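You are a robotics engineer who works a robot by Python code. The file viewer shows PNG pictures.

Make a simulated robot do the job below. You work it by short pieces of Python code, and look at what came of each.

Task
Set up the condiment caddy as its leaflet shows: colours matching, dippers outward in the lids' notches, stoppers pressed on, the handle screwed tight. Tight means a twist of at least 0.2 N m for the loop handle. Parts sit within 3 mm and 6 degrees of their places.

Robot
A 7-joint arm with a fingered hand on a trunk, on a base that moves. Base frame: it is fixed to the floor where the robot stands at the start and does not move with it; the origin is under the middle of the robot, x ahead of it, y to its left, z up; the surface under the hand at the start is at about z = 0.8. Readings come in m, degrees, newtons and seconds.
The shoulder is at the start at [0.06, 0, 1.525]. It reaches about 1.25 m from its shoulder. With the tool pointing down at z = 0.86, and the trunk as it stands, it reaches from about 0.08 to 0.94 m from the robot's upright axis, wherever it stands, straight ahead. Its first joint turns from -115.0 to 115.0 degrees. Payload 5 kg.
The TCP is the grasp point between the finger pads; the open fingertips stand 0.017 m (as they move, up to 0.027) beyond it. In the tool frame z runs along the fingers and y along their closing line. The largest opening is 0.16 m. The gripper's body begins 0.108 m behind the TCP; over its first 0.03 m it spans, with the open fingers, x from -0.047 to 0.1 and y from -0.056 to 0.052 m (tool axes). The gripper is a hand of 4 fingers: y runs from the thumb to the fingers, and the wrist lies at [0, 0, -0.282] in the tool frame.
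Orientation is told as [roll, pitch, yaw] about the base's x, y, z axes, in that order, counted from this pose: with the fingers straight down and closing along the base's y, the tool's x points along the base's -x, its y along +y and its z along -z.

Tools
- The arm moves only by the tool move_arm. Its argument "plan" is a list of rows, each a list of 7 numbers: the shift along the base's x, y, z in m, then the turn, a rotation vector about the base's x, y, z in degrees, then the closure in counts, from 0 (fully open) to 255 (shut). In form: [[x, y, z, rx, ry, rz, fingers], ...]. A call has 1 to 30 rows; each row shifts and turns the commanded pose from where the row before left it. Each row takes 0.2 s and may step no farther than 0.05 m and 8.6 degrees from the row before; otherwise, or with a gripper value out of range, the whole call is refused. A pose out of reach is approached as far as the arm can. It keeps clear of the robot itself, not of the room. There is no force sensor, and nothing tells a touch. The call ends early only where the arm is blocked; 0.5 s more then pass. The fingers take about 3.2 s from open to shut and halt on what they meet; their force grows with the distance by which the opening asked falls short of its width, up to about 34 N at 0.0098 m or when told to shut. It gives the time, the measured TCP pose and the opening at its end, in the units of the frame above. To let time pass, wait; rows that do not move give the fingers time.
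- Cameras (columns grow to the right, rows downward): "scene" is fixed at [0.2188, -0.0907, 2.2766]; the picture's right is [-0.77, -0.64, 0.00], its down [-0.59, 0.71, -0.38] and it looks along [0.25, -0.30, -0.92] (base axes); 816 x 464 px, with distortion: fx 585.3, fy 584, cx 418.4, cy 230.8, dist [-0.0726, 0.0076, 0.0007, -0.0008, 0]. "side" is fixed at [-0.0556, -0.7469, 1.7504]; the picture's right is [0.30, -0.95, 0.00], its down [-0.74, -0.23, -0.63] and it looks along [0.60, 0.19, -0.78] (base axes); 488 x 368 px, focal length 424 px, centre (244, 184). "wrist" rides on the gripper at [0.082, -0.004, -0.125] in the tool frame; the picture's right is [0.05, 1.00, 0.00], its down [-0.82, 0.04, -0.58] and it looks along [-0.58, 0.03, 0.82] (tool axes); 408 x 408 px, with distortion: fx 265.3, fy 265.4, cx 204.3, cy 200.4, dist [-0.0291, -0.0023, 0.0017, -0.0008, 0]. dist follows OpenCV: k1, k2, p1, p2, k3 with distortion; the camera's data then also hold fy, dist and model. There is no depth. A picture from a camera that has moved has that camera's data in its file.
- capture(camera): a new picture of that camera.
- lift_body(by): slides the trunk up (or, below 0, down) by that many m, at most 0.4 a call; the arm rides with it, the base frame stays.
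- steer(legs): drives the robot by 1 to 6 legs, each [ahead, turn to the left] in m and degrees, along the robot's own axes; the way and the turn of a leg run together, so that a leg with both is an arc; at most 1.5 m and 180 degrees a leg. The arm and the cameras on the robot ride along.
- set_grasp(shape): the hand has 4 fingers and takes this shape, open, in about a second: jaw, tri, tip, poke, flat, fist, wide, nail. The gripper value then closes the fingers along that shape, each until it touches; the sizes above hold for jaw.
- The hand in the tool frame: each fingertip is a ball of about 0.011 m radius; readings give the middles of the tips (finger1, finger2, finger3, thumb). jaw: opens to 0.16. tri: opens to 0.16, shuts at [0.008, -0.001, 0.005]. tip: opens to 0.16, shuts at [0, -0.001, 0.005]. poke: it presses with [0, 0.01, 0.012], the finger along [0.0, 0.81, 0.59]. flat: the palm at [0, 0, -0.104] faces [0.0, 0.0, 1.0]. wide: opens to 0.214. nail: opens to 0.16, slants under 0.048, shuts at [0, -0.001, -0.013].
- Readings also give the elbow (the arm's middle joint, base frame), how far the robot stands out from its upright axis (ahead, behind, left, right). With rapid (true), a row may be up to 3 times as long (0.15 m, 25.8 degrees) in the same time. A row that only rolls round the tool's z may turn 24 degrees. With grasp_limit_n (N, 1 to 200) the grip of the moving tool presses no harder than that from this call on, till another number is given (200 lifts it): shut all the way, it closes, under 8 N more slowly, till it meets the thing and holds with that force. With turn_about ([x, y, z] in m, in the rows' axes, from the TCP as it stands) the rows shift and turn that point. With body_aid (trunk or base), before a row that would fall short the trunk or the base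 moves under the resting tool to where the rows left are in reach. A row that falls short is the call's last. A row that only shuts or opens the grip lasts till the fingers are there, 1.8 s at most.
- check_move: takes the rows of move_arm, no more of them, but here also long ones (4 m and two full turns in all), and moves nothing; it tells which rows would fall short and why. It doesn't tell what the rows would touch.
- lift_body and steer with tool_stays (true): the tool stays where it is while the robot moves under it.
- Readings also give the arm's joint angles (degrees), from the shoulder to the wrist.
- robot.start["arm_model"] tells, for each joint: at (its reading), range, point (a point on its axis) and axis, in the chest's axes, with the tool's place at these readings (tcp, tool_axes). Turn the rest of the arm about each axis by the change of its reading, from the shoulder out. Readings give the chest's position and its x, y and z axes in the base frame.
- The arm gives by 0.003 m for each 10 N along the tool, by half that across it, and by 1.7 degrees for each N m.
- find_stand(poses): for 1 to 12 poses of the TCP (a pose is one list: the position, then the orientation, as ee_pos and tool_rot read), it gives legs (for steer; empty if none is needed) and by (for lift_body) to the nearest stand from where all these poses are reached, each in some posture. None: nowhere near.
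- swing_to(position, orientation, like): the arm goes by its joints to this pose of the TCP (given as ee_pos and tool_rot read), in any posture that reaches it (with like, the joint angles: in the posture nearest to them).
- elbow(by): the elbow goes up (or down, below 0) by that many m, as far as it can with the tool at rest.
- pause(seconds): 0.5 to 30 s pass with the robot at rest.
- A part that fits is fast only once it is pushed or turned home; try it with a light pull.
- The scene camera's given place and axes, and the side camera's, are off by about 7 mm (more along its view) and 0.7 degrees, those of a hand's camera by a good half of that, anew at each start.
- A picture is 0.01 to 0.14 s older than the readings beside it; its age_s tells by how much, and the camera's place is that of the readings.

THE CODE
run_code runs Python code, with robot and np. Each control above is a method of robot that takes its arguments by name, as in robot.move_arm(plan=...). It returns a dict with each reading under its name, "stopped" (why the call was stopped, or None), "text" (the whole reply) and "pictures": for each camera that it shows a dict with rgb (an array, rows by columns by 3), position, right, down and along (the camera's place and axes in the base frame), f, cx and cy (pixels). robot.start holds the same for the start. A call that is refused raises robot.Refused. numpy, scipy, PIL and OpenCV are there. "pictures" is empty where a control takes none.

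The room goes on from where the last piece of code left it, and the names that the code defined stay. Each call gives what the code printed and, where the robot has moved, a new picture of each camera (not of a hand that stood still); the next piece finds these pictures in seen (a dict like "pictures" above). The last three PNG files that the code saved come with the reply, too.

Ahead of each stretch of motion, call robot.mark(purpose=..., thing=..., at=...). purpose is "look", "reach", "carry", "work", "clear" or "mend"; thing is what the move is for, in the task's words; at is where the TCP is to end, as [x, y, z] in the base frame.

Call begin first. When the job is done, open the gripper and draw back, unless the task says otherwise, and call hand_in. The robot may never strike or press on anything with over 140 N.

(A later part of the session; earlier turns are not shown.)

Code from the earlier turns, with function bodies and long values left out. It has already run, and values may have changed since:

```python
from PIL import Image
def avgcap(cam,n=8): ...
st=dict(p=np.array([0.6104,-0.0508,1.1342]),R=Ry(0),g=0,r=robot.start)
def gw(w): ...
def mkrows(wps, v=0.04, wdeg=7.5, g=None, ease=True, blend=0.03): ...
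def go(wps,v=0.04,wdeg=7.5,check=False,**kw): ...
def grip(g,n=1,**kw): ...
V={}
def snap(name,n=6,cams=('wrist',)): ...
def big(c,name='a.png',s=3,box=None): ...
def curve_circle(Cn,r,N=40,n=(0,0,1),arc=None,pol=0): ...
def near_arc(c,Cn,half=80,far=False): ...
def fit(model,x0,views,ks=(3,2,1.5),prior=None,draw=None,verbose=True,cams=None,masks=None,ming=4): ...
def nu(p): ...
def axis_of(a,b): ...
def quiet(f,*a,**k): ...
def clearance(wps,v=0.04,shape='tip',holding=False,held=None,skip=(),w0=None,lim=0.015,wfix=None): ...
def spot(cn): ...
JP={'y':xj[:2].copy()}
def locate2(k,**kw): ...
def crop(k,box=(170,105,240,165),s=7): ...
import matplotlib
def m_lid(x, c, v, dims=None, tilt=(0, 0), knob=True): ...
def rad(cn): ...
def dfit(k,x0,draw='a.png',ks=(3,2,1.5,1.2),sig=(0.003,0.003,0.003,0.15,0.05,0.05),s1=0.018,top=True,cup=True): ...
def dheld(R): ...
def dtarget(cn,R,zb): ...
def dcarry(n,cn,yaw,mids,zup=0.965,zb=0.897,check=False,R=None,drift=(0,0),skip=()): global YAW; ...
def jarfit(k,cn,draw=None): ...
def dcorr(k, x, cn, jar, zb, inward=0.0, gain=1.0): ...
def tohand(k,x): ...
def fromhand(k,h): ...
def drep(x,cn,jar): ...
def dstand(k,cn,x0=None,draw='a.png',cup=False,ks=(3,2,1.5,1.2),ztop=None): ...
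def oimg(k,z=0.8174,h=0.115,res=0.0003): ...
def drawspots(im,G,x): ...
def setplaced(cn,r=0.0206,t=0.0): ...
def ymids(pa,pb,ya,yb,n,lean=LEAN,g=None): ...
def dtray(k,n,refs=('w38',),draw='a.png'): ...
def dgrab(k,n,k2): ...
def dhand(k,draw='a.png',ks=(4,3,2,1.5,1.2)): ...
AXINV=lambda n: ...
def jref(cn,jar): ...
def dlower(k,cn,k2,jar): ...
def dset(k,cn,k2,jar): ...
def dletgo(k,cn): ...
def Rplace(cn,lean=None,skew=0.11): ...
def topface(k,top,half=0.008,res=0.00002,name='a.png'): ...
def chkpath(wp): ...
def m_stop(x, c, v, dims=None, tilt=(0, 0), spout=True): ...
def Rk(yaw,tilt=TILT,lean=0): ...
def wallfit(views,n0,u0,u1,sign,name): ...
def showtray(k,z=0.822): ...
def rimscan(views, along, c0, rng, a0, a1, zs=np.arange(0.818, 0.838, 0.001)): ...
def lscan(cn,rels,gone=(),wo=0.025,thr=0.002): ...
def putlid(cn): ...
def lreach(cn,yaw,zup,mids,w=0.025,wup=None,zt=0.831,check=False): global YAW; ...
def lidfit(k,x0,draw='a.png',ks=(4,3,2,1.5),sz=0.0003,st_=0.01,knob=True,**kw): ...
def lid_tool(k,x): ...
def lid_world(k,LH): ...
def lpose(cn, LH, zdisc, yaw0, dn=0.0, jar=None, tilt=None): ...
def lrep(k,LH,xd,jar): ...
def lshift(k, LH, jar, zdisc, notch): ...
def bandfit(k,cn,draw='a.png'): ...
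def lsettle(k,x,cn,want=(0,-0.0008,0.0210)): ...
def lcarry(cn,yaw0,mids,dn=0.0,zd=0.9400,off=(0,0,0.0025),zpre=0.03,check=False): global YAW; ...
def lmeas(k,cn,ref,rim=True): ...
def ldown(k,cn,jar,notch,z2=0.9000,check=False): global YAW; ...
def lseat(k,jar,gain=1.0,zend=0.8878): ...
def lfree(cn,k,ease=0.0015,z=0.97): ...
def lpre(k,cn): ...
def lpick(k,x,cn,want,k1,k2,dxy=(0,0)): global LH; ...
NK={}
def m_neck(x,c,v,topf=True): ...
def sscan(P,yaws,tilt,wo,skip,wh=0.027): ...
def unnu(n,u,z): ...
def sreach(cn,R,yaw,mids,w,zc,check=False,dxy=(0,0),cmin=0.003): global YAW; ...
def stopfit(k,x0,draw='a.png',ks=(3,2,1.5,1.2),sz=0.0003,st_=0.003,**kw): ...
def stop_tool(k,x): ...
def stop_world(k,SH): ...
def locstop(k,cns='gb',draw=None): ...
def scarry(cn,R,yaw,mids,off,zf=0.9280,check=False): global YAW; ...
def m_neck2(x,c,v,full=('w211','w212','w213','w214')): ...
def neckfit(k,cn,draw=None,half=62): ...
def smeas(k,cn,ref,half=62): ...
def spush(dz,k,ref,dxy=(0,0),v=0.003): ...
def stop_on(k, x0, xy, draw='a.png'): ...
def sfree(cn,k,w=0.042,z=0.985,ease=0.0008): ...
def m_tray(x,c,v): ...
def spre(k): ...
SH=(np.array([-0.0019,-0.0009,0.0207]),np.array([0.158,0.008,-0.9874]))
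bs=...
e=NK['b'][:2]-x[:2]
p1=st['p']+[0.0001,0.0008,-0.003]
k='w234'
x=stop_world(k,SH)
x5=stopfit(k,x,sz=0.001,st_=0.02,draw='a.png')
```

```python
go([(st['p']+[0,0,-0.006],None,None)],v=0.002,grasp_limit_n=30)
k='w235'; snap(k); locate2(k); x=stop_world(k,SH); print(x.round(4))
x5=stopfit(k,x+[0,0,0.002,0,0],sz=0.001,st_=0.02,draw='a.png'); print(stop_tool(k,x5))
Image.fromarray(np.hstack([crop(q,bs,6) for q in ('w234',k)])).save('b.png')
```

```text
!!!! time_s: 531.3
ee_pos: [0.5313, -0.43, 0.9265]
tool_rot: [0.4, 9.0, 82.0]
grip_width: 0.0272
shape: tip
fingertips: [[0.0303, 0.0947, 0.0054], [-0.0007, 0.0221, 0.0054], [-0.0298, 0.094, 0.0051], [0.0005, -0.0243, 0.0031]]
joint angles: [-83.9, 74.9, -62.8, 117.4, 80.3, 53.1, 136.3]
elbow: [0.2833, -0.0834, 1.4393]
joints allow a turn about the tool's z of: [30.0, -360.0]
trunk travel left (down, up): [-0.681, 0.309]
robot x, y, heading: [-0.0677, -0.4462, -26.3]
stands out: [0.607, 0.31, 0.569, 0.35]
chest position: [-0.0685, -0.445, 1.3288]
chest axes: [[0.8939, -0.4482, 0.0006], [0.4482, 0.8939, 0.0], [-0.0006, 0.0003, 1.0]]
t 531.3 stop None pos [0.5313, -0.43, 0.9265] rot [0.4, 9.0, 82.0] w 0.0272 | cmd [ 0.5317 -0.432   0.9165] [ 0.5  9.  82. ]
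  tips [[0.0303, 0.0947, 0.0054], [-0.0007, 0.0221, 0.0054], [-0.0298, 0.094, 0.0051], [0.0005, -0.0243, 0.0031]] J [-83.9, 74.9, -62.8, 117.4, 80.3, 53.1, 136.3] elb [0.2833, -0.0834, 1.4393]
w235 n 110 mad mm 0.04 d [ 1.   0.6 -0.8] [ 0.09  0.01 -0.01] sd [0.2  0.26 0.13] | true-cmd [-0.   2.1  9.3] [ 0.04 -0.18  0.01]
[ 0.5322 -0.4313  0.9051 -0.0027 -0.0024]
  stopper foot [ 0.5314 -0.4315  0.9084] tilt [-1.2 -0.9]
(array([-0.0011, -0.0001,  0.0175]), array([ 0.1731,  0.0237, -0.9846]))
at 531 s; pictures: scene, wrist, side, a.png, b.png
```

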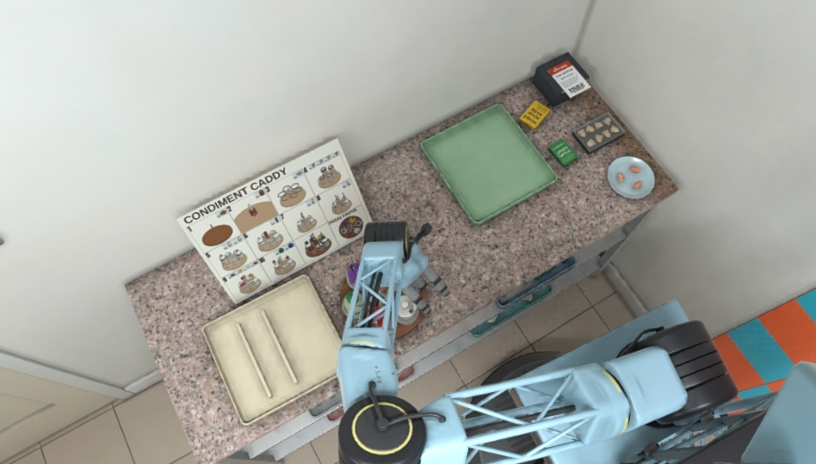

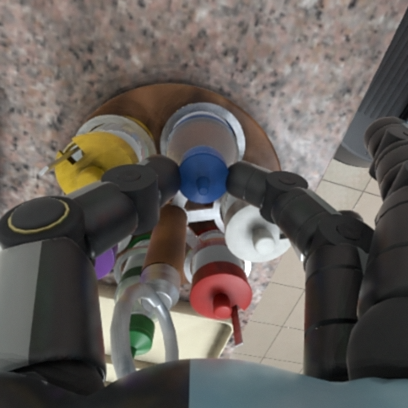

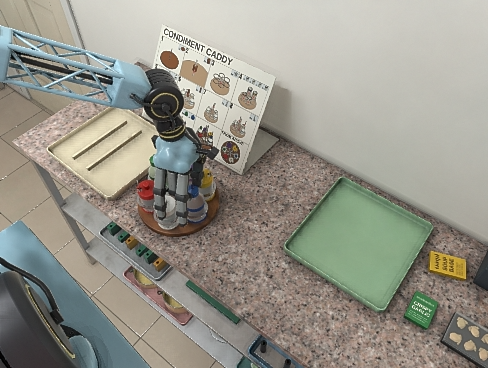

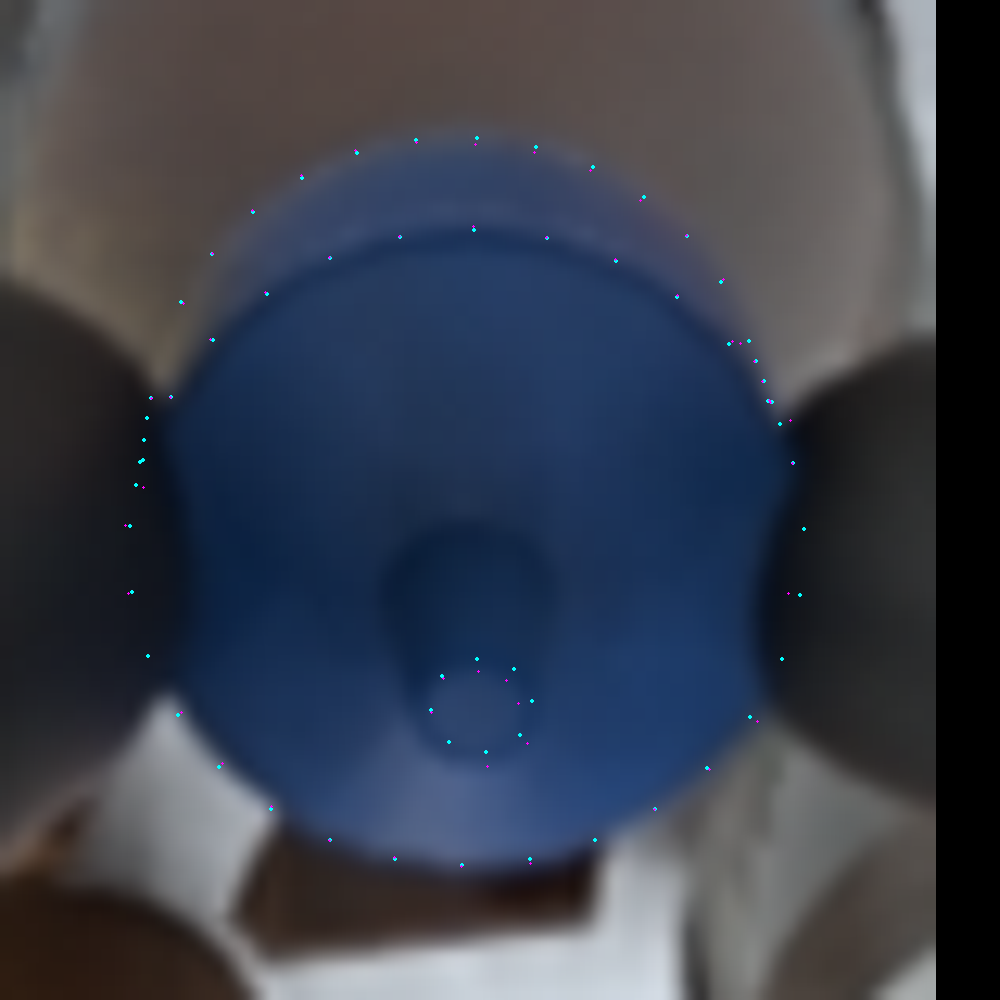

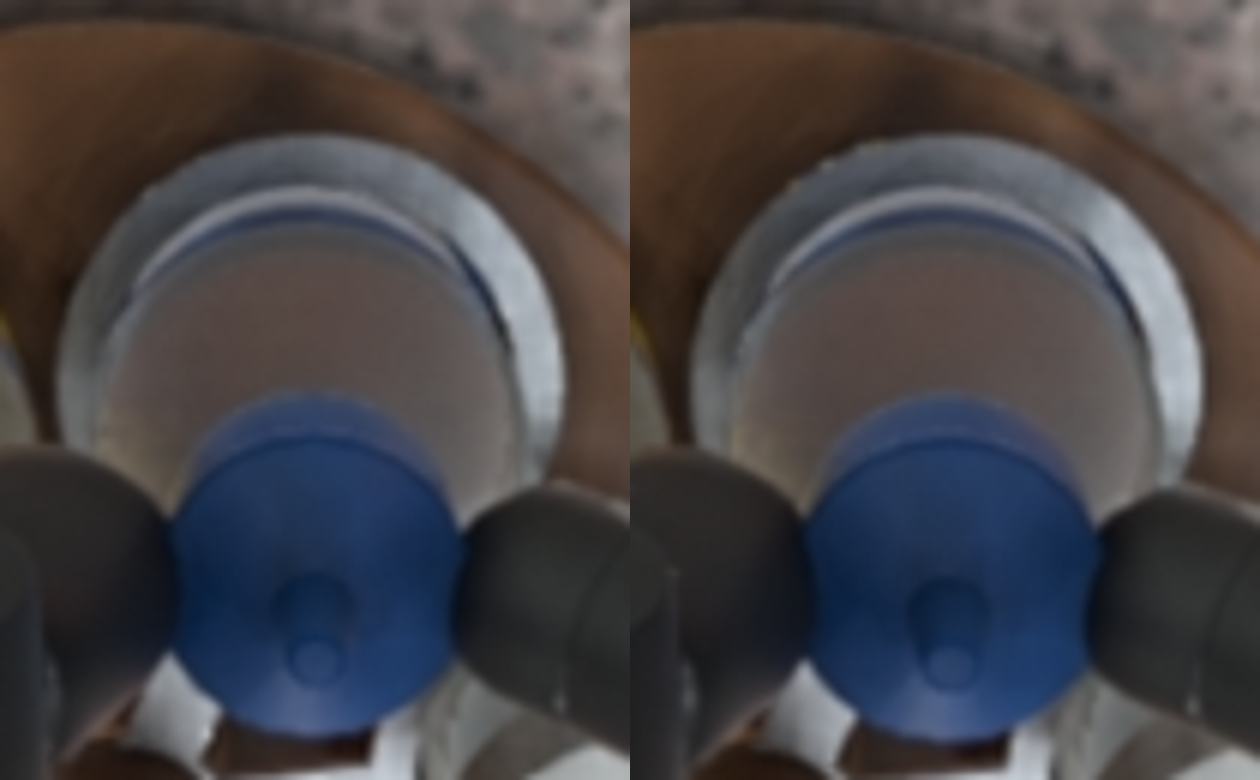

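```python
go([(np.r_[st['p'][:2],0.9305],None,None)],v=0.004,grasp_limit_n=20)
k='w236'; snap(k); locate2(k); x=stop_world(k,SH); print(x.round(4))
bs2=(155,95,250,205); Image.fromarray(np.hstack([crop(q,bs2,7) for q in ('w234',k)])).save('b.png')
def botz(k,draw=None):
    x=quiet(fit,lambda x,c,v:[curve_circle(np.r_[x[:2],x[2]-0.0555],0.0266,30,arc=near_arc(c,np.r_[x[:2],0.87],60))],[0.5312,-0.4315,0.9206],[k],ks=(2,1.5,1.2),ming=2,draw=draw); return x.round(4)
def prof(k):
    im=V[k]['rgbf']; return im[100:160,202:210].mean(1)
import matplotlib; matplotlib.use('Agg'); import matplotlib.pyplot as plt
plt.figure(figsize=(10,5))
for q in ('w233','w234','w235','w236'): plt.plot(np.arange(100,160),prof(q).mean(1),'.-',label=q)
plt.legend(); plt.grid(); plt.savefig('a.png'); plt.close()
```

```text
t 532.8 stop None pos [0.5307, -0.4318, 0.9331] rot [0.7, 9.0, 82.1] w 0.0251 | cmd [ 0.5317 -0.432   0.9305] [ 0.5  9.  82. ]
  tips [[0.0297, 0.0937, 0.0053], [0.0001, 0.022, 0.0064], [-0.0302, 0.0928, 0.005], [-0.0002, -0.0243, 0.0044]] J [-83.9, 74.2, -63.1, 117.7, 79.3, 53.3, 136.5] elb [0.2799, -0.0822, 1.4442]
w236 n 125 mad mm 0.04 d [ 0.4 -0.2  0.5] [ 0.02 -0.07 -0.09] sd [0.19 0.25 0.13] | true-cmd [-0.4  1.9  1.3] [0.11 0.16 0.05]
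[ 0.5318 -0.4315  0.911   0.0032 -0.0036]
Traceback (most recent call last):
  File "code224", line 8, in <module>
    import matplotlib; matplotlib.use('Agg'); import matplotlib.pyplot as plt
    ^^^^^^^^^^^^^^^^^
ModuleNotFoundError: No module named 'matplotlib'
at 533 s; pictures: scene, wrist, side, b.png
```

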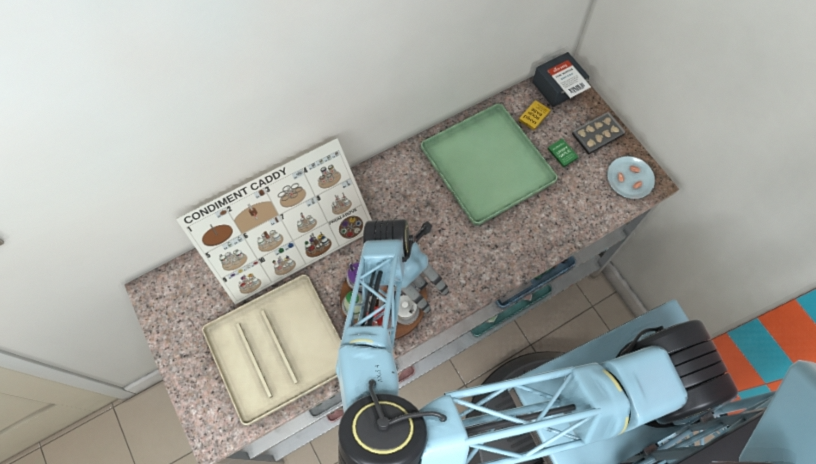

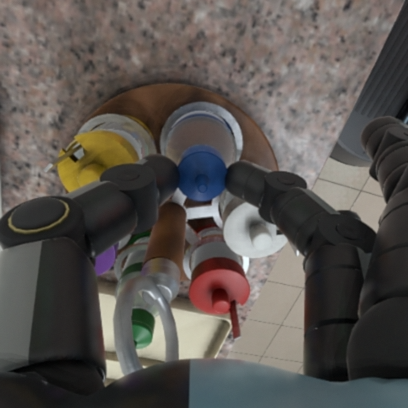

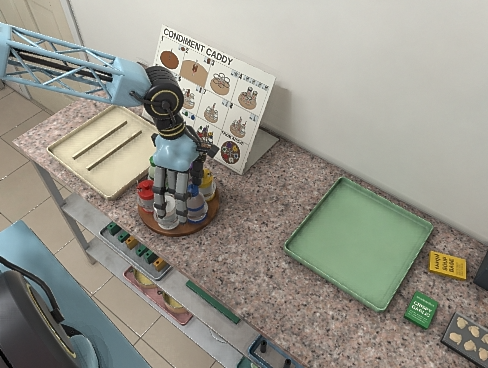

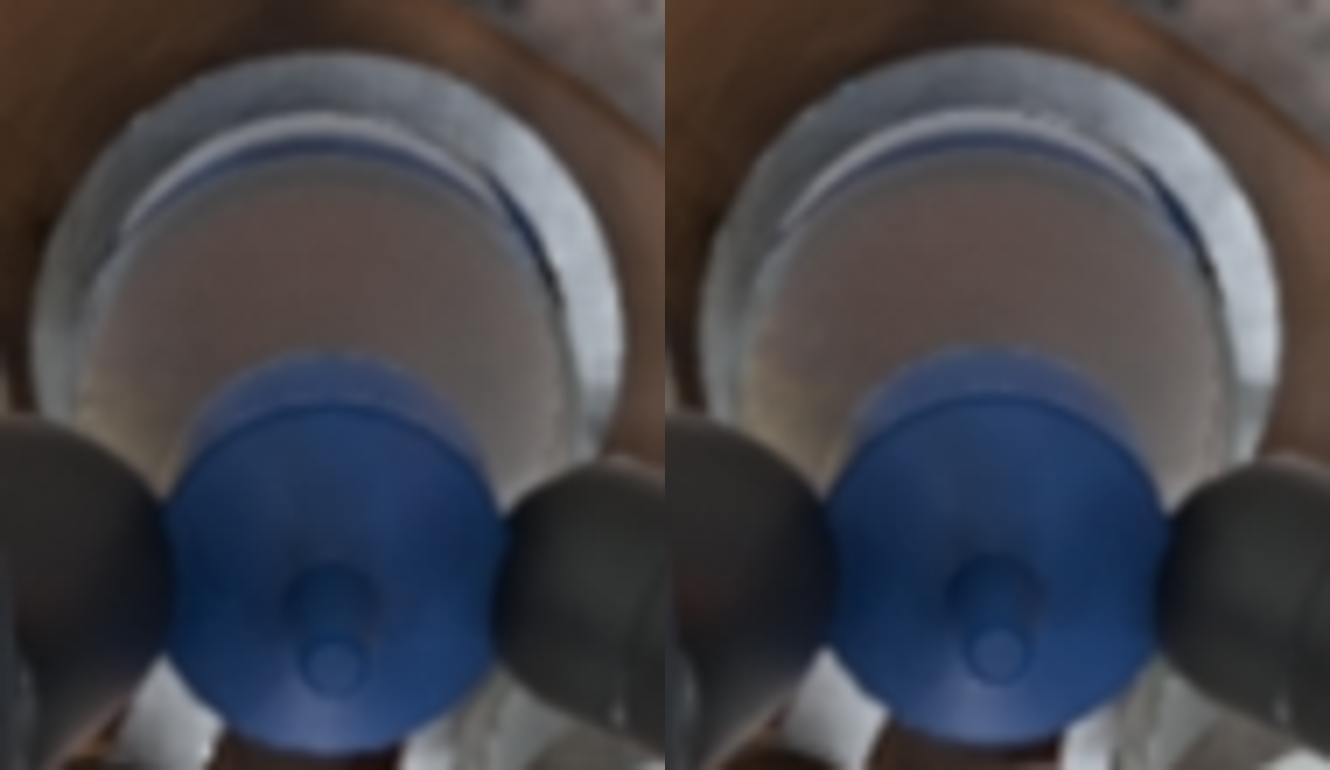

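```python
sA=avgcap('side',8)
go([(st['p']+[-0.0003,0.0002,-0.0065],None,None)],v=0.003)
sB=avgcap('side',8)
k='w237'; snap(k); locate2(k); x=stop_world(k,SH); print(x.round(4))
bx=(170,175,225,240)
def cr(a): return np.array(Image.fromarray(a).crop(bx).resize((550,650),Image.BICUBIC))
df=np.clip(128+4*(sA['rgbf']-sB['rgbf']),0,255).astype(np.uint8)
Image.fromarray(np.hstack([cr(sA['rgb']),cr(sB['rgb']),cr(df)])).save('a.png')
Image.fromarray(np.hstack([crop(q,bs2,7) for q in ('w236',k)])).save('b.png')
```

```text
t 533.8 stop None pos [0.531, -0.4301, 0.9295] rot [0.5, 8.8, 82.1] w 0.0248 | cmd [ 0.5314 -0.4318  0.924 ] [ 0.5  9.  82. ]
  tips [[0.0297, 0.0937, 0.0053], [0.0001, 0.022, 0.0064], [-0.0301, 0.0938, 0.0048], [0.0001, -0.0238, 0.0046]] J [-84.2, 74.6, -63.5, 117.7, 79.8, 53.7, 136.4] elb [0.2812, -0.0812, 1.4402]
w237 n 117 mad mm 0.04 d [-0.3  1.4 -1.2] [ 0.08 -0.03 -0.02] sd [0.19 0.24 0.13] | true-cmd [0.5 1.7 4.5] [ 0.21 -0.01  0.04]
[ 0.5324 -0.4315  0.9078  0.0003 -0.0052]
at 534 s; pictures: scene, wrist, side, a.png, b.png
```

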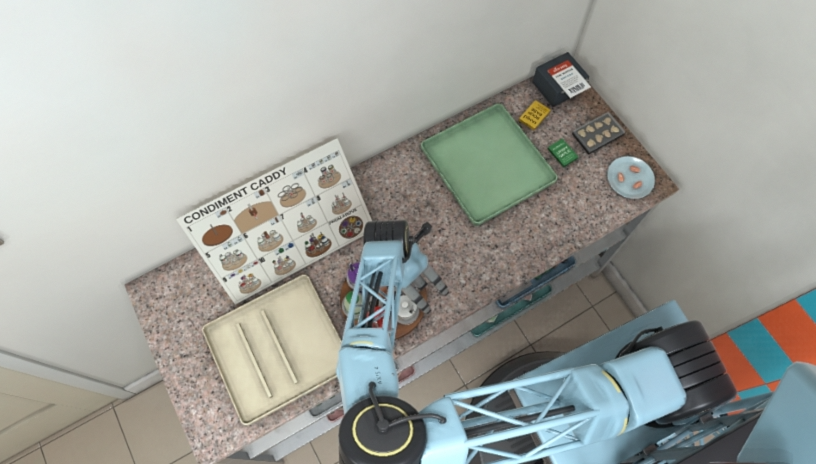

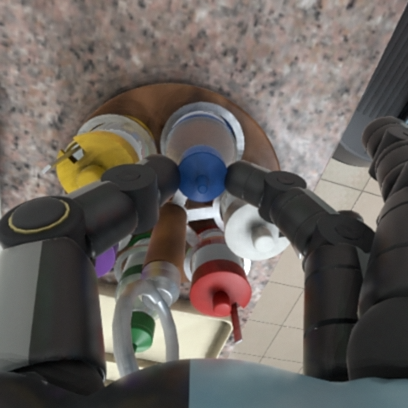

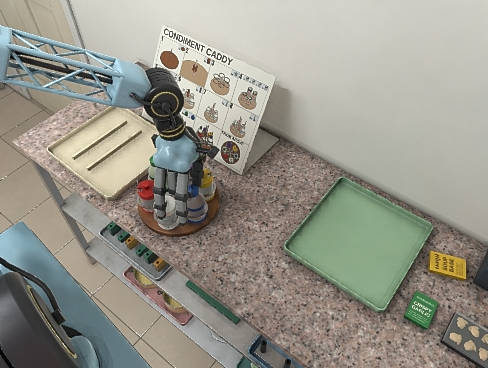

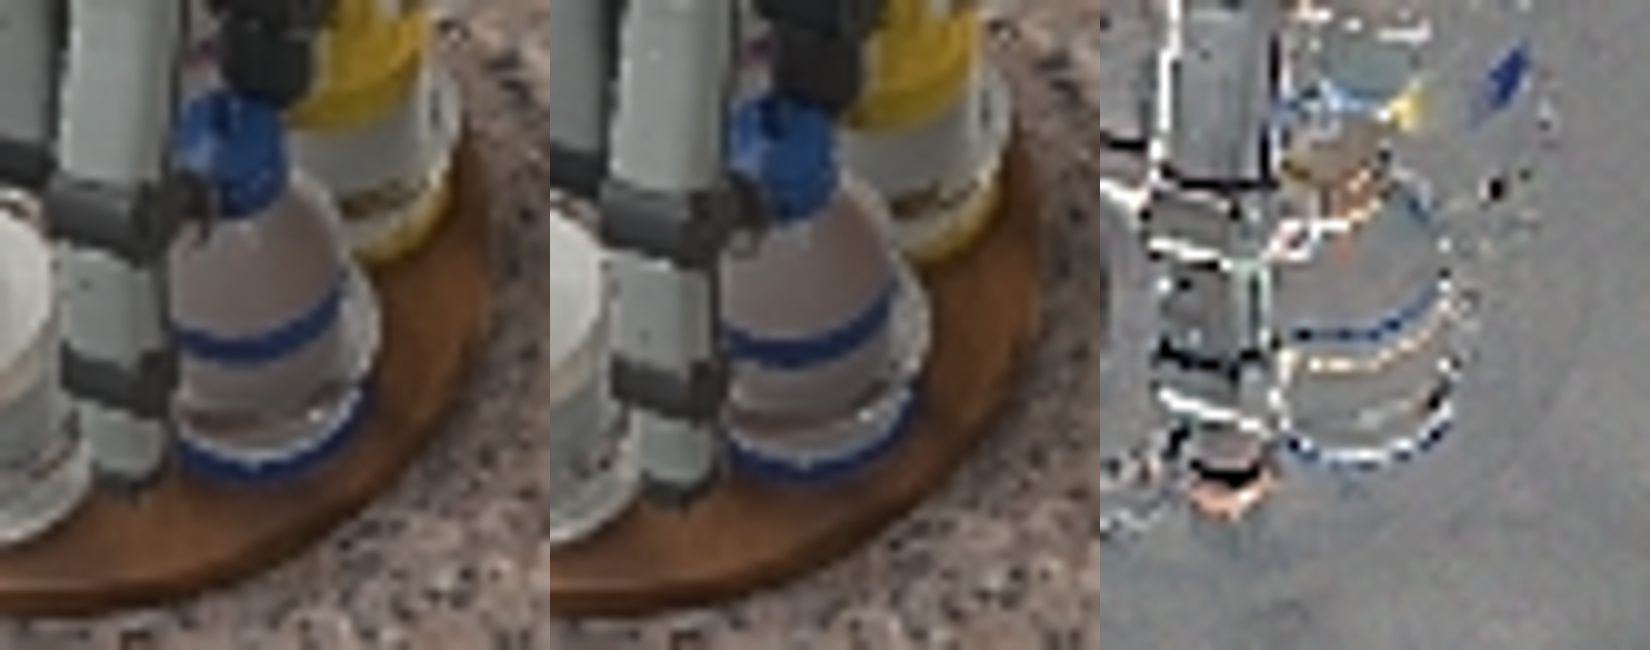

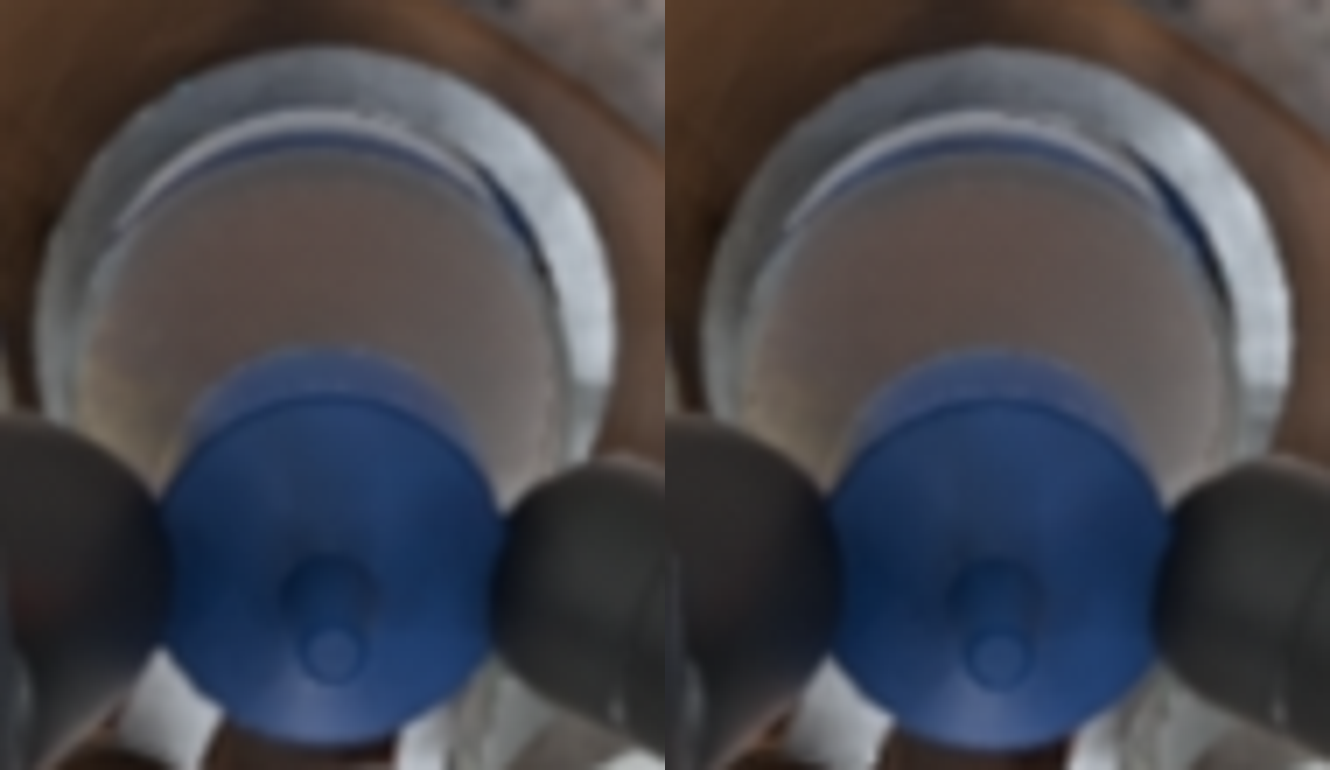

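```python
sfree('b','w238',ease=0.0015)
```

```text
t 536.4 stop None pos [0.5294, -0.4312, 0.928] rot [0.6, 8.9, 82.1] w 0.0416 | cmd [ 0.5314 -0.4318  0.9255] [ 0.5  9.  82. ]
  tips [[0.03, 0.1214, -0.0113], [0.0005, 0.0308, 0.0064], [-0.0293, 0.1221, -0.0122], [-0.0002, -0.0335, 0.0039]] J [-84.2, 74.6, -63.4, 117.7, 79.8, 53.7, 136.4] elb [0.2839, -0.0835, 1.437]
rows 5 clear: {'bb3': (9.7, 0, [0.0, 0.031, 0.006])}
t 538.0 stop None pos [0.5302, -0.4303, 0.9879] rot [0.6, 8.9, 82.2] w 0.0416 | cmd [ 0.5314 -0.4318  0.985 ] [ 0.5  9.  82. ]
  tips [[0.0293, 0.1196, -0.0093], [0.0005, 0.0308, 0.0064], [-0.0293, 0.1221, -0.0122], [-0.0002, -0.0335, 0.0039]] J [-86.2, 70.6, -68.2, 119.1, 74.3, 56.4, 138.1] elb [0.2578, -0.0833, 1.4787]
w238 n 160 mad mm 0.05 d [ 0.6 -0.3 -0.3] [-0.02 -0.1  -0.01] sd [0.22 0.27 0.13] | true-cmd [-1.1  2.5  2.1] [0.14 0.12 0.06]
  stopper foot [ 0.5322 -0.4311  0.9079] tilt [-0.   0.1]
stopper-spot [ 1.1 -0. ]
at 538 s; pictures: scene, wrist, side, b.png, a.png
```

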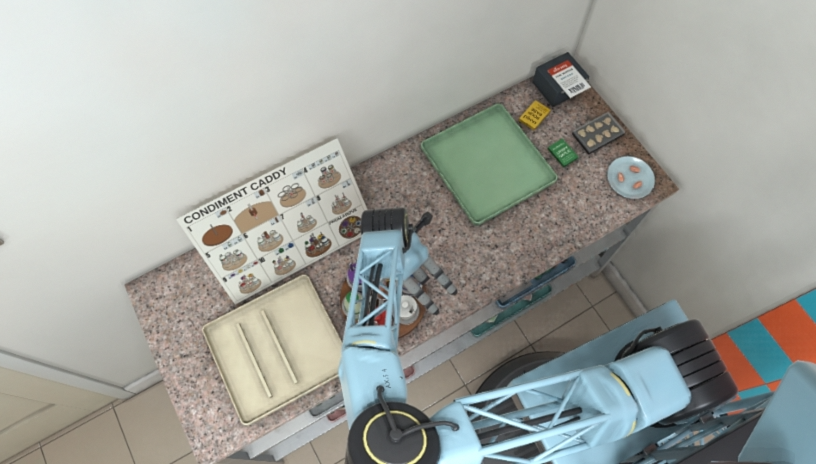

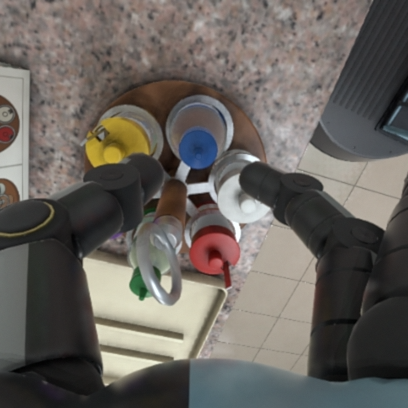

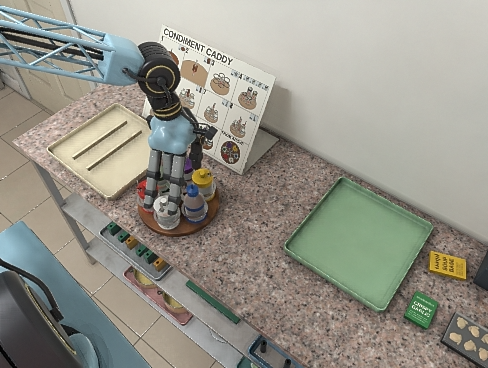

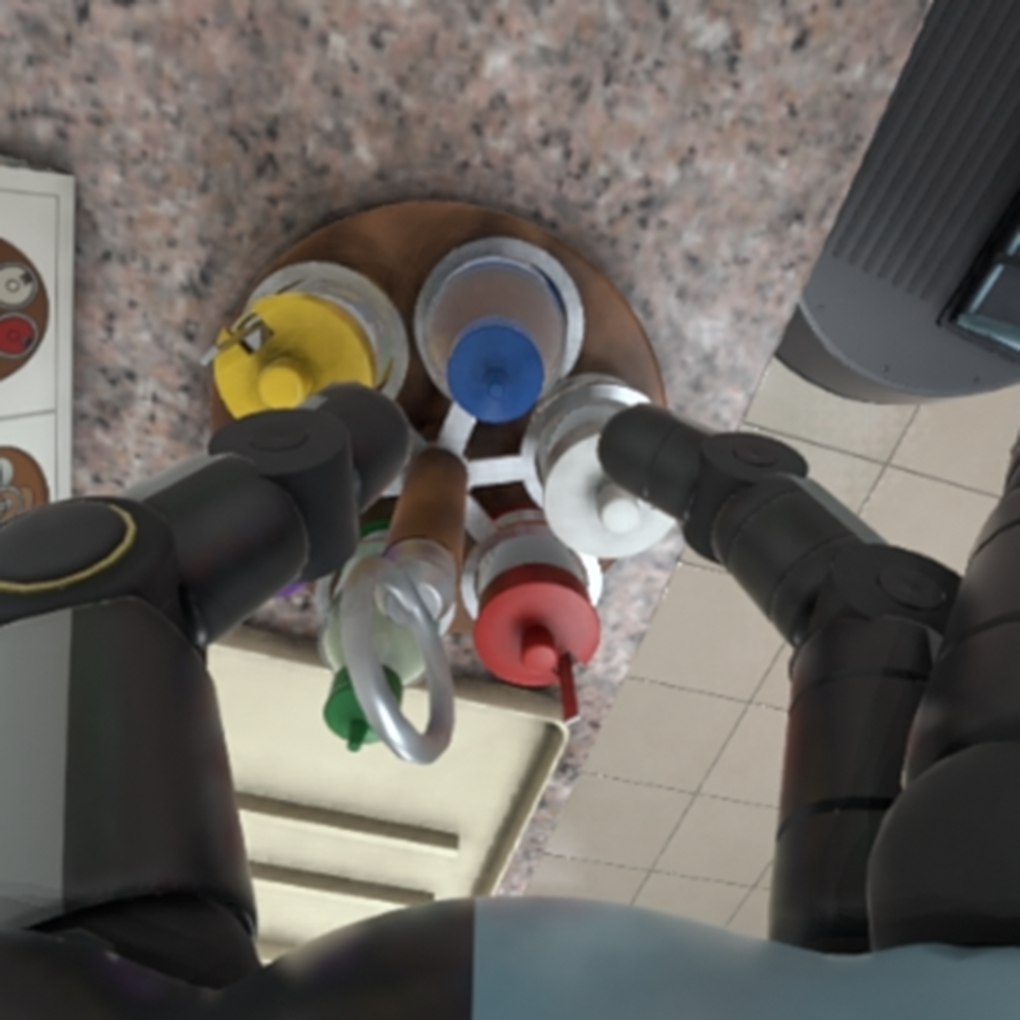

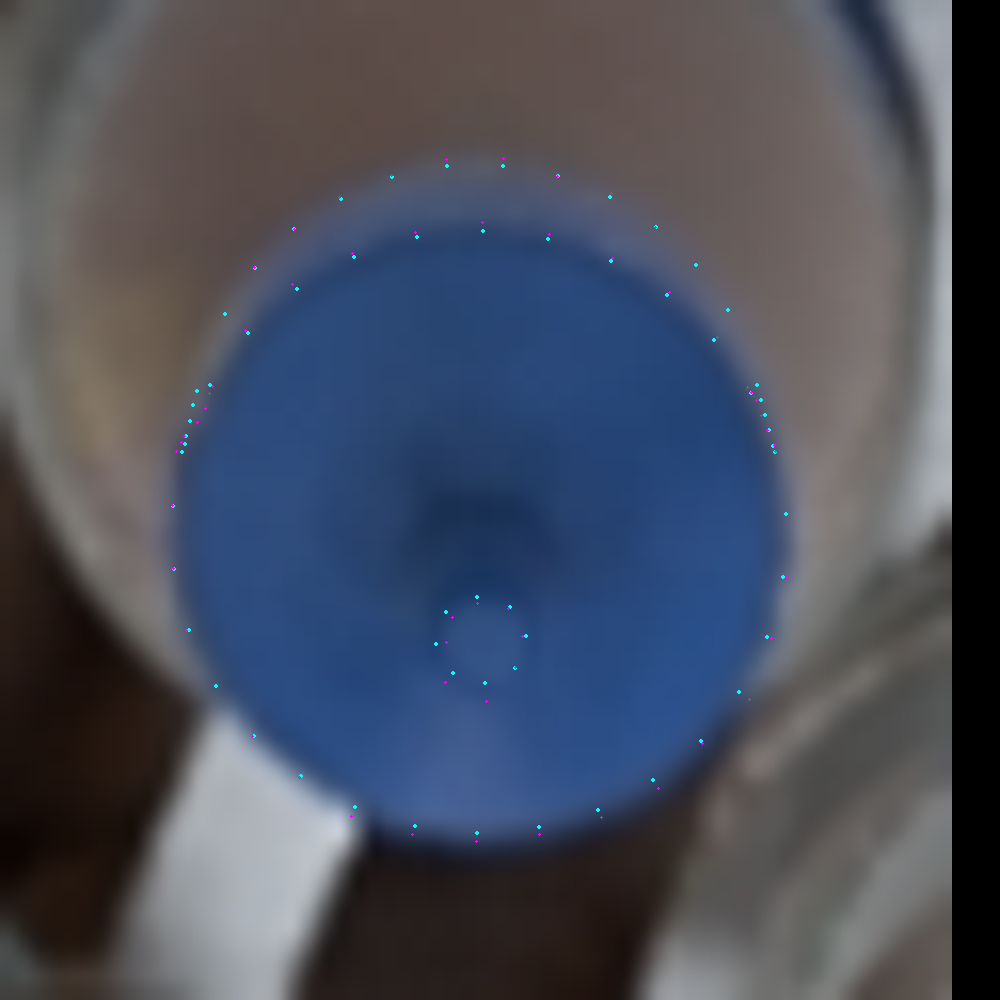

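```python
wp=[(np.array([0.528,-0.455,1.03]),Rk(-278,0.5,-6),gw(0.07)),(np.array([0.525,-0.53,1.06]),Rk(-278,0,0),0.0)]
c=clearance(wp,[0.03,0.03],wfix=None,lim=0.03); t=robot.check_move(plan=mkrows(wp,0.1,20,ease=False)[0])['text'].split('\n')[0]; print(t)
if c>0.008 and 'every row' in t:
    robot.mark(purpose='clear',thing='condiment caddy',at=[0.525,-0.53,1.06])
    go(wp,[0.025,0.025]); 
    if st['r']['grip_width']<0.15: grip(0)
    snap('w239',cams=('wrist','side','scene')); locate2('w239'); big(V['w239'],'a.png',2.5)
    big(V['w239_scene'],'b.png',7,box=(325,235,440,350)); big(V['w239_side'],'c.png',8,box=(125,140,235,245))
```

```text
rows 7 clear: {}
every row is in reach
t 539.9 stop None pos [0.5219, -0.5301, 1.0618] rot [0.3, 0.1, 82.3] w 0.122 | cmd [ 0.525 -0.53   1.06 ] [ 0.  0. 82.]
  tips [[0.0297, 0.124, -0.0152], [-0.0005, 0.0749, 0.0069], [-0.0293, 0.1221, -0.0122], [0.0002, -0.0772, 0.005]] J [-74.0, 61.2, -72.4, 122.3, 72.2, 61.2, 122.1] elb [0.3186, -0.171, 1.5529]
t 540.6 stop None pos [0.5222, -0.5302, 1.0617] rot [0.3, 0.2, 82.2] w 0.1581 | cmd [ 0.525 -0.53   1.06 ] [ 0.  0. 82.]
  tips [[0.0297, 0.124, -0.0152], [0.0002, 0.0917, 0.0063], [-0.0293, 0.1221, -0.0122], [0.0009, -0.0917, 0.0035]] J [-74.1, 61.3, -72.4, 122.2, 72.2, 61.2, 122.2] elb [0.3186, -0.173, 1.5526]
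w239 n 160 mad mm 0.04 d [ 0.6 -0.9 -0.5] [-0.02 -0.03  0.02] sd [0.21 0.08 0.11] | true-cmd [-1.7  0.4  1.8] [-0.14  0.24  0.19]
at 541 s; pictures: scene, wrist, side, a.png, b.png, c.png
```

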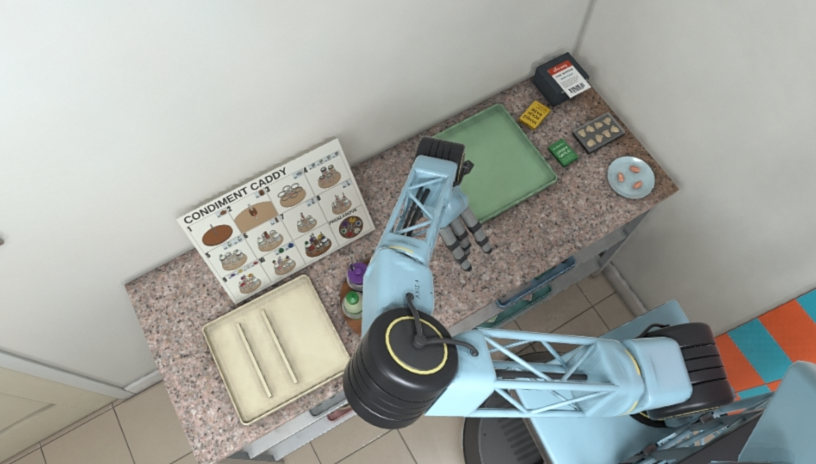

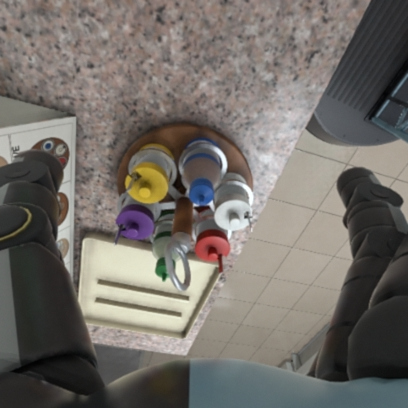

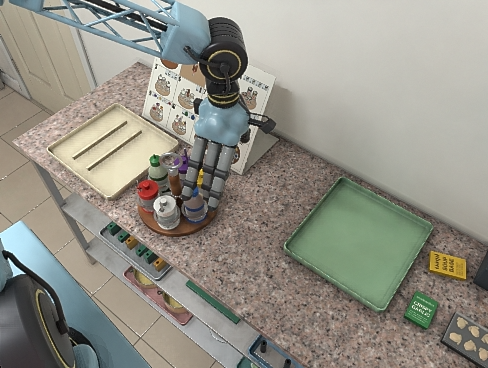

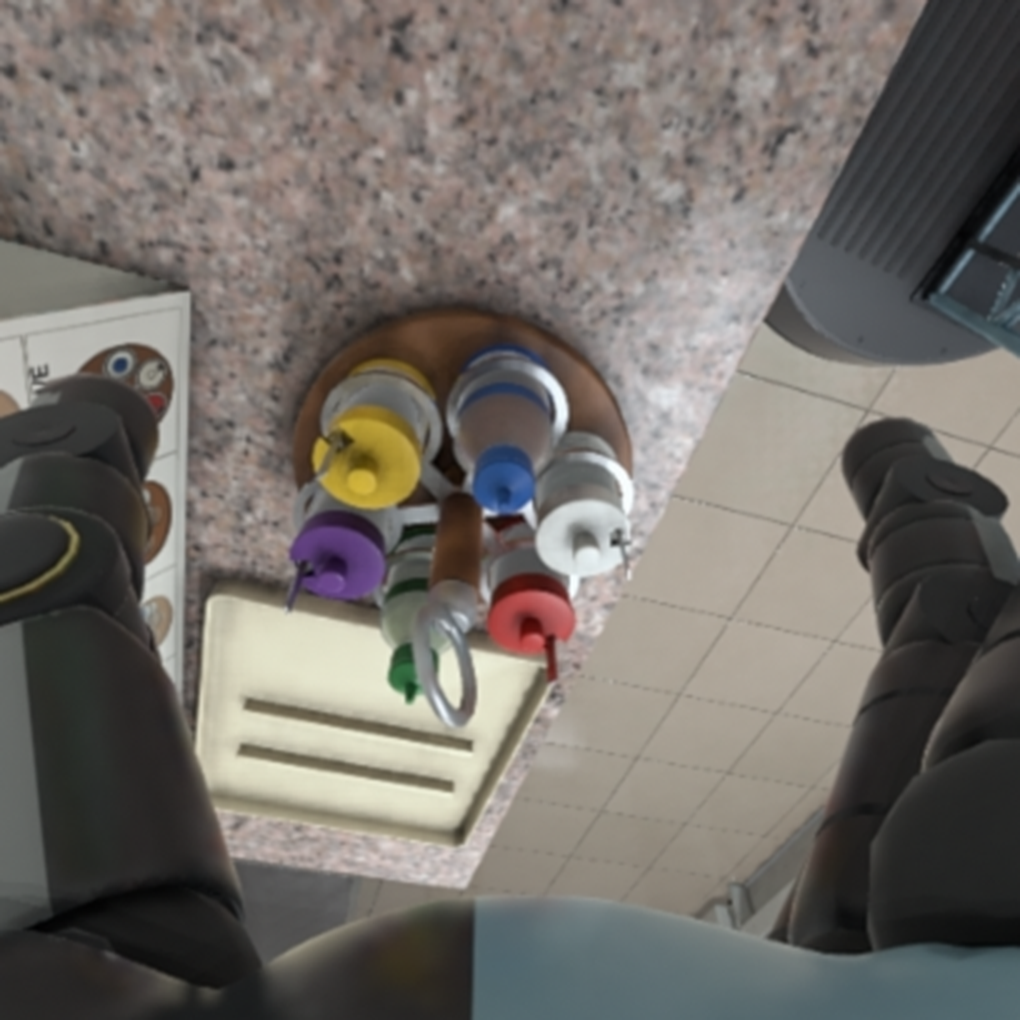

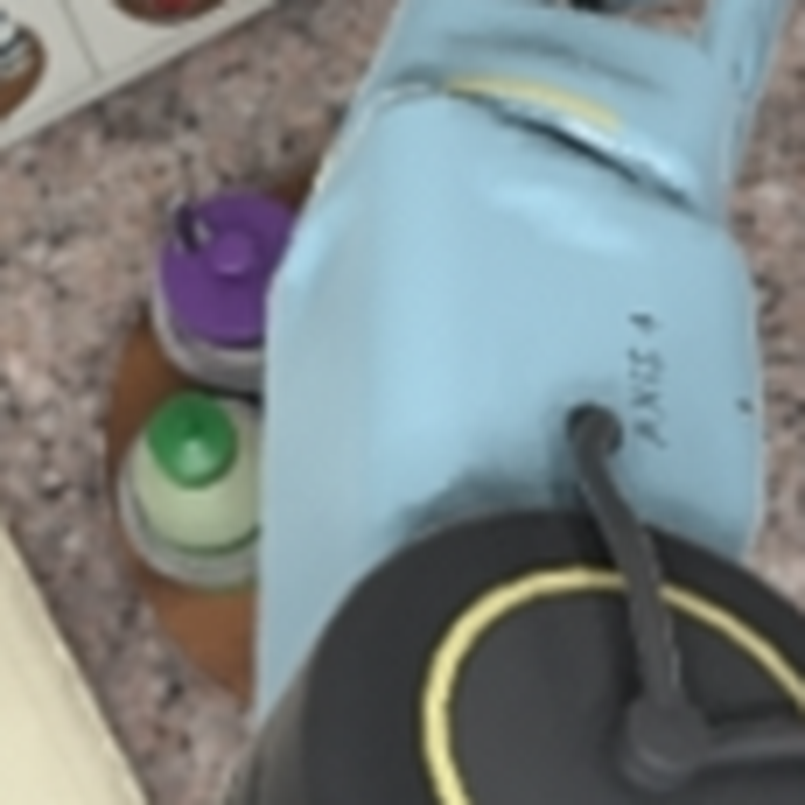

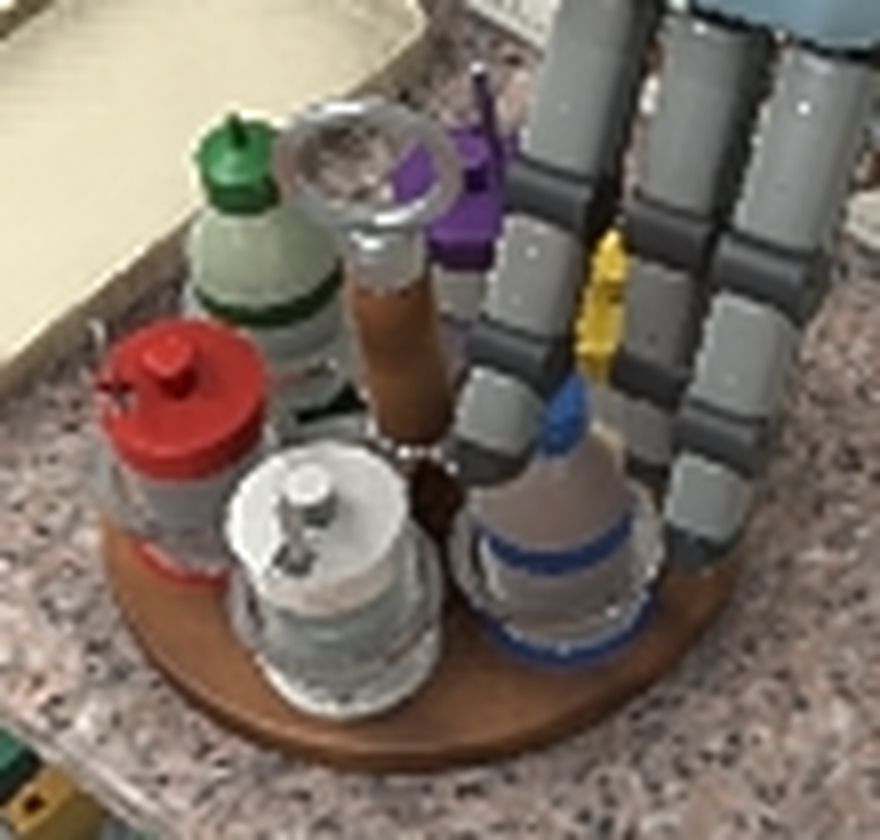

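```python
def m_lidtop(x,c,v):
    L=m_lid(x[:4],c,v,tilt=x[4:6],knob=False); Cn=np.array(x[:3]); n=axis_of(*x[4:6])
    return [curve_circle(Cn,0.0276,24,n=n,arc=near_arc(c,Cn,80,True)),L[1],L[2],curve_circle(Cn+n*0.0165,0.0072,10,n=n,arc=near_arc(c,Cn,70,True))]
VW={'r':['w193','w226','w238','w239','w200'],'p':['w200','w239','w207','w226'],'y':['w207','w226','w239','w238'],'w':['w214','w239','w238']}
for cn in 'rpyw':
    a=rad(cn)[1]
    x=quiet(fit,m_lidtop,[*JP[cn],0.8902,np.radians(a),0,0],VW[cn],ks=(2,1.5,1.2),ming=3,draw='a.png' if cn=='w' else None,prior=lambda x:[x[4]/0.03,x[5]/0.03])
    print(cn,'lid-spot',((x[:2]-spot(cn))*1000).round(1),'z %.4f'%x[2],'notch err %.1f'%((np.degrees(x[3])-a+180)%360-180),'tilt',np.degrees(x[4:]).round(1))
for cn,vs in (('g',['w226','w239','w238']),('b',['w238','w239'])):
    x=quiet(fit,lambda x,c,v:m_stop(x[:3],c,v,tilt=x[3:]),[*NK[cn][:2],0.907,0,0],vs,ks=(2,1.5,1.2),ming=2,draw='b.png' if cn=='b' else None,prior=lambda x:[x[3]/0.02,x[4]/0.02])
    print(cn,'stopper-spot',((x[:2]-spot(cn))*1000).round(1),'foot z %.4f'%x[2],'tilt',np.degrees(x[3:]).round(1))
for cn,vs in (('w',['w212','w213']),('r',['w193','w226','w238']),('y',['w207','w226']),('p',['w200','w239'])):
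    dstand(vs,cn,draw='c.png' if cn=='w' else None)
```

```text
r lid-spot [0.1 0.4] z 0.8901 notch err 1.3 tilt [-0.6  0. ]
p lid-spot [-1.8  0.3] z 0.8901 notch err 1.4 tilt [-0.4 -0.1]
y lid-spot [0.8 0. ] z 0.8901 notch err 0.9 tilt [-1.3 -0.2]
w lid-spot [-0.5  0.7] z 0.8902 notch err -1.8 tilt [-0.  -1.2]
g stopper-spot [-0.9  1.6] foot z 0.9089 tilt [-0.2  1.4]
b stopper-spot [ 1.1 -0.6] foot z 0.9112 tilt [ 0.  -0.3]
  dipper w bearing err -2.0 lean out 0.0 ccw 0.0 stem r,t 20.1 1.0 cup r,t 10.7 1.3 foot z 0.8524
  dipper r bearing err 1.4 lean out 0.0 ccw 0.0 stem r,t 19.5 0.6 cup r,t 10.1 0.3 foot z 0.8527
  dipper y bearing err 1.5 lean out 0.0 ccw 0.0 stem r,t 21.9 0.7 cup r,t 12.4 0.4 foot z 0.8524
  dipper p bearing err -0.2 lean out 0.0 ccw 0.0 stem r,t 20.7 0.0 cup r,t 11.2 0.1 foot z 0.8523
at 541 s; pictures: a.png, b.png, c.png
```

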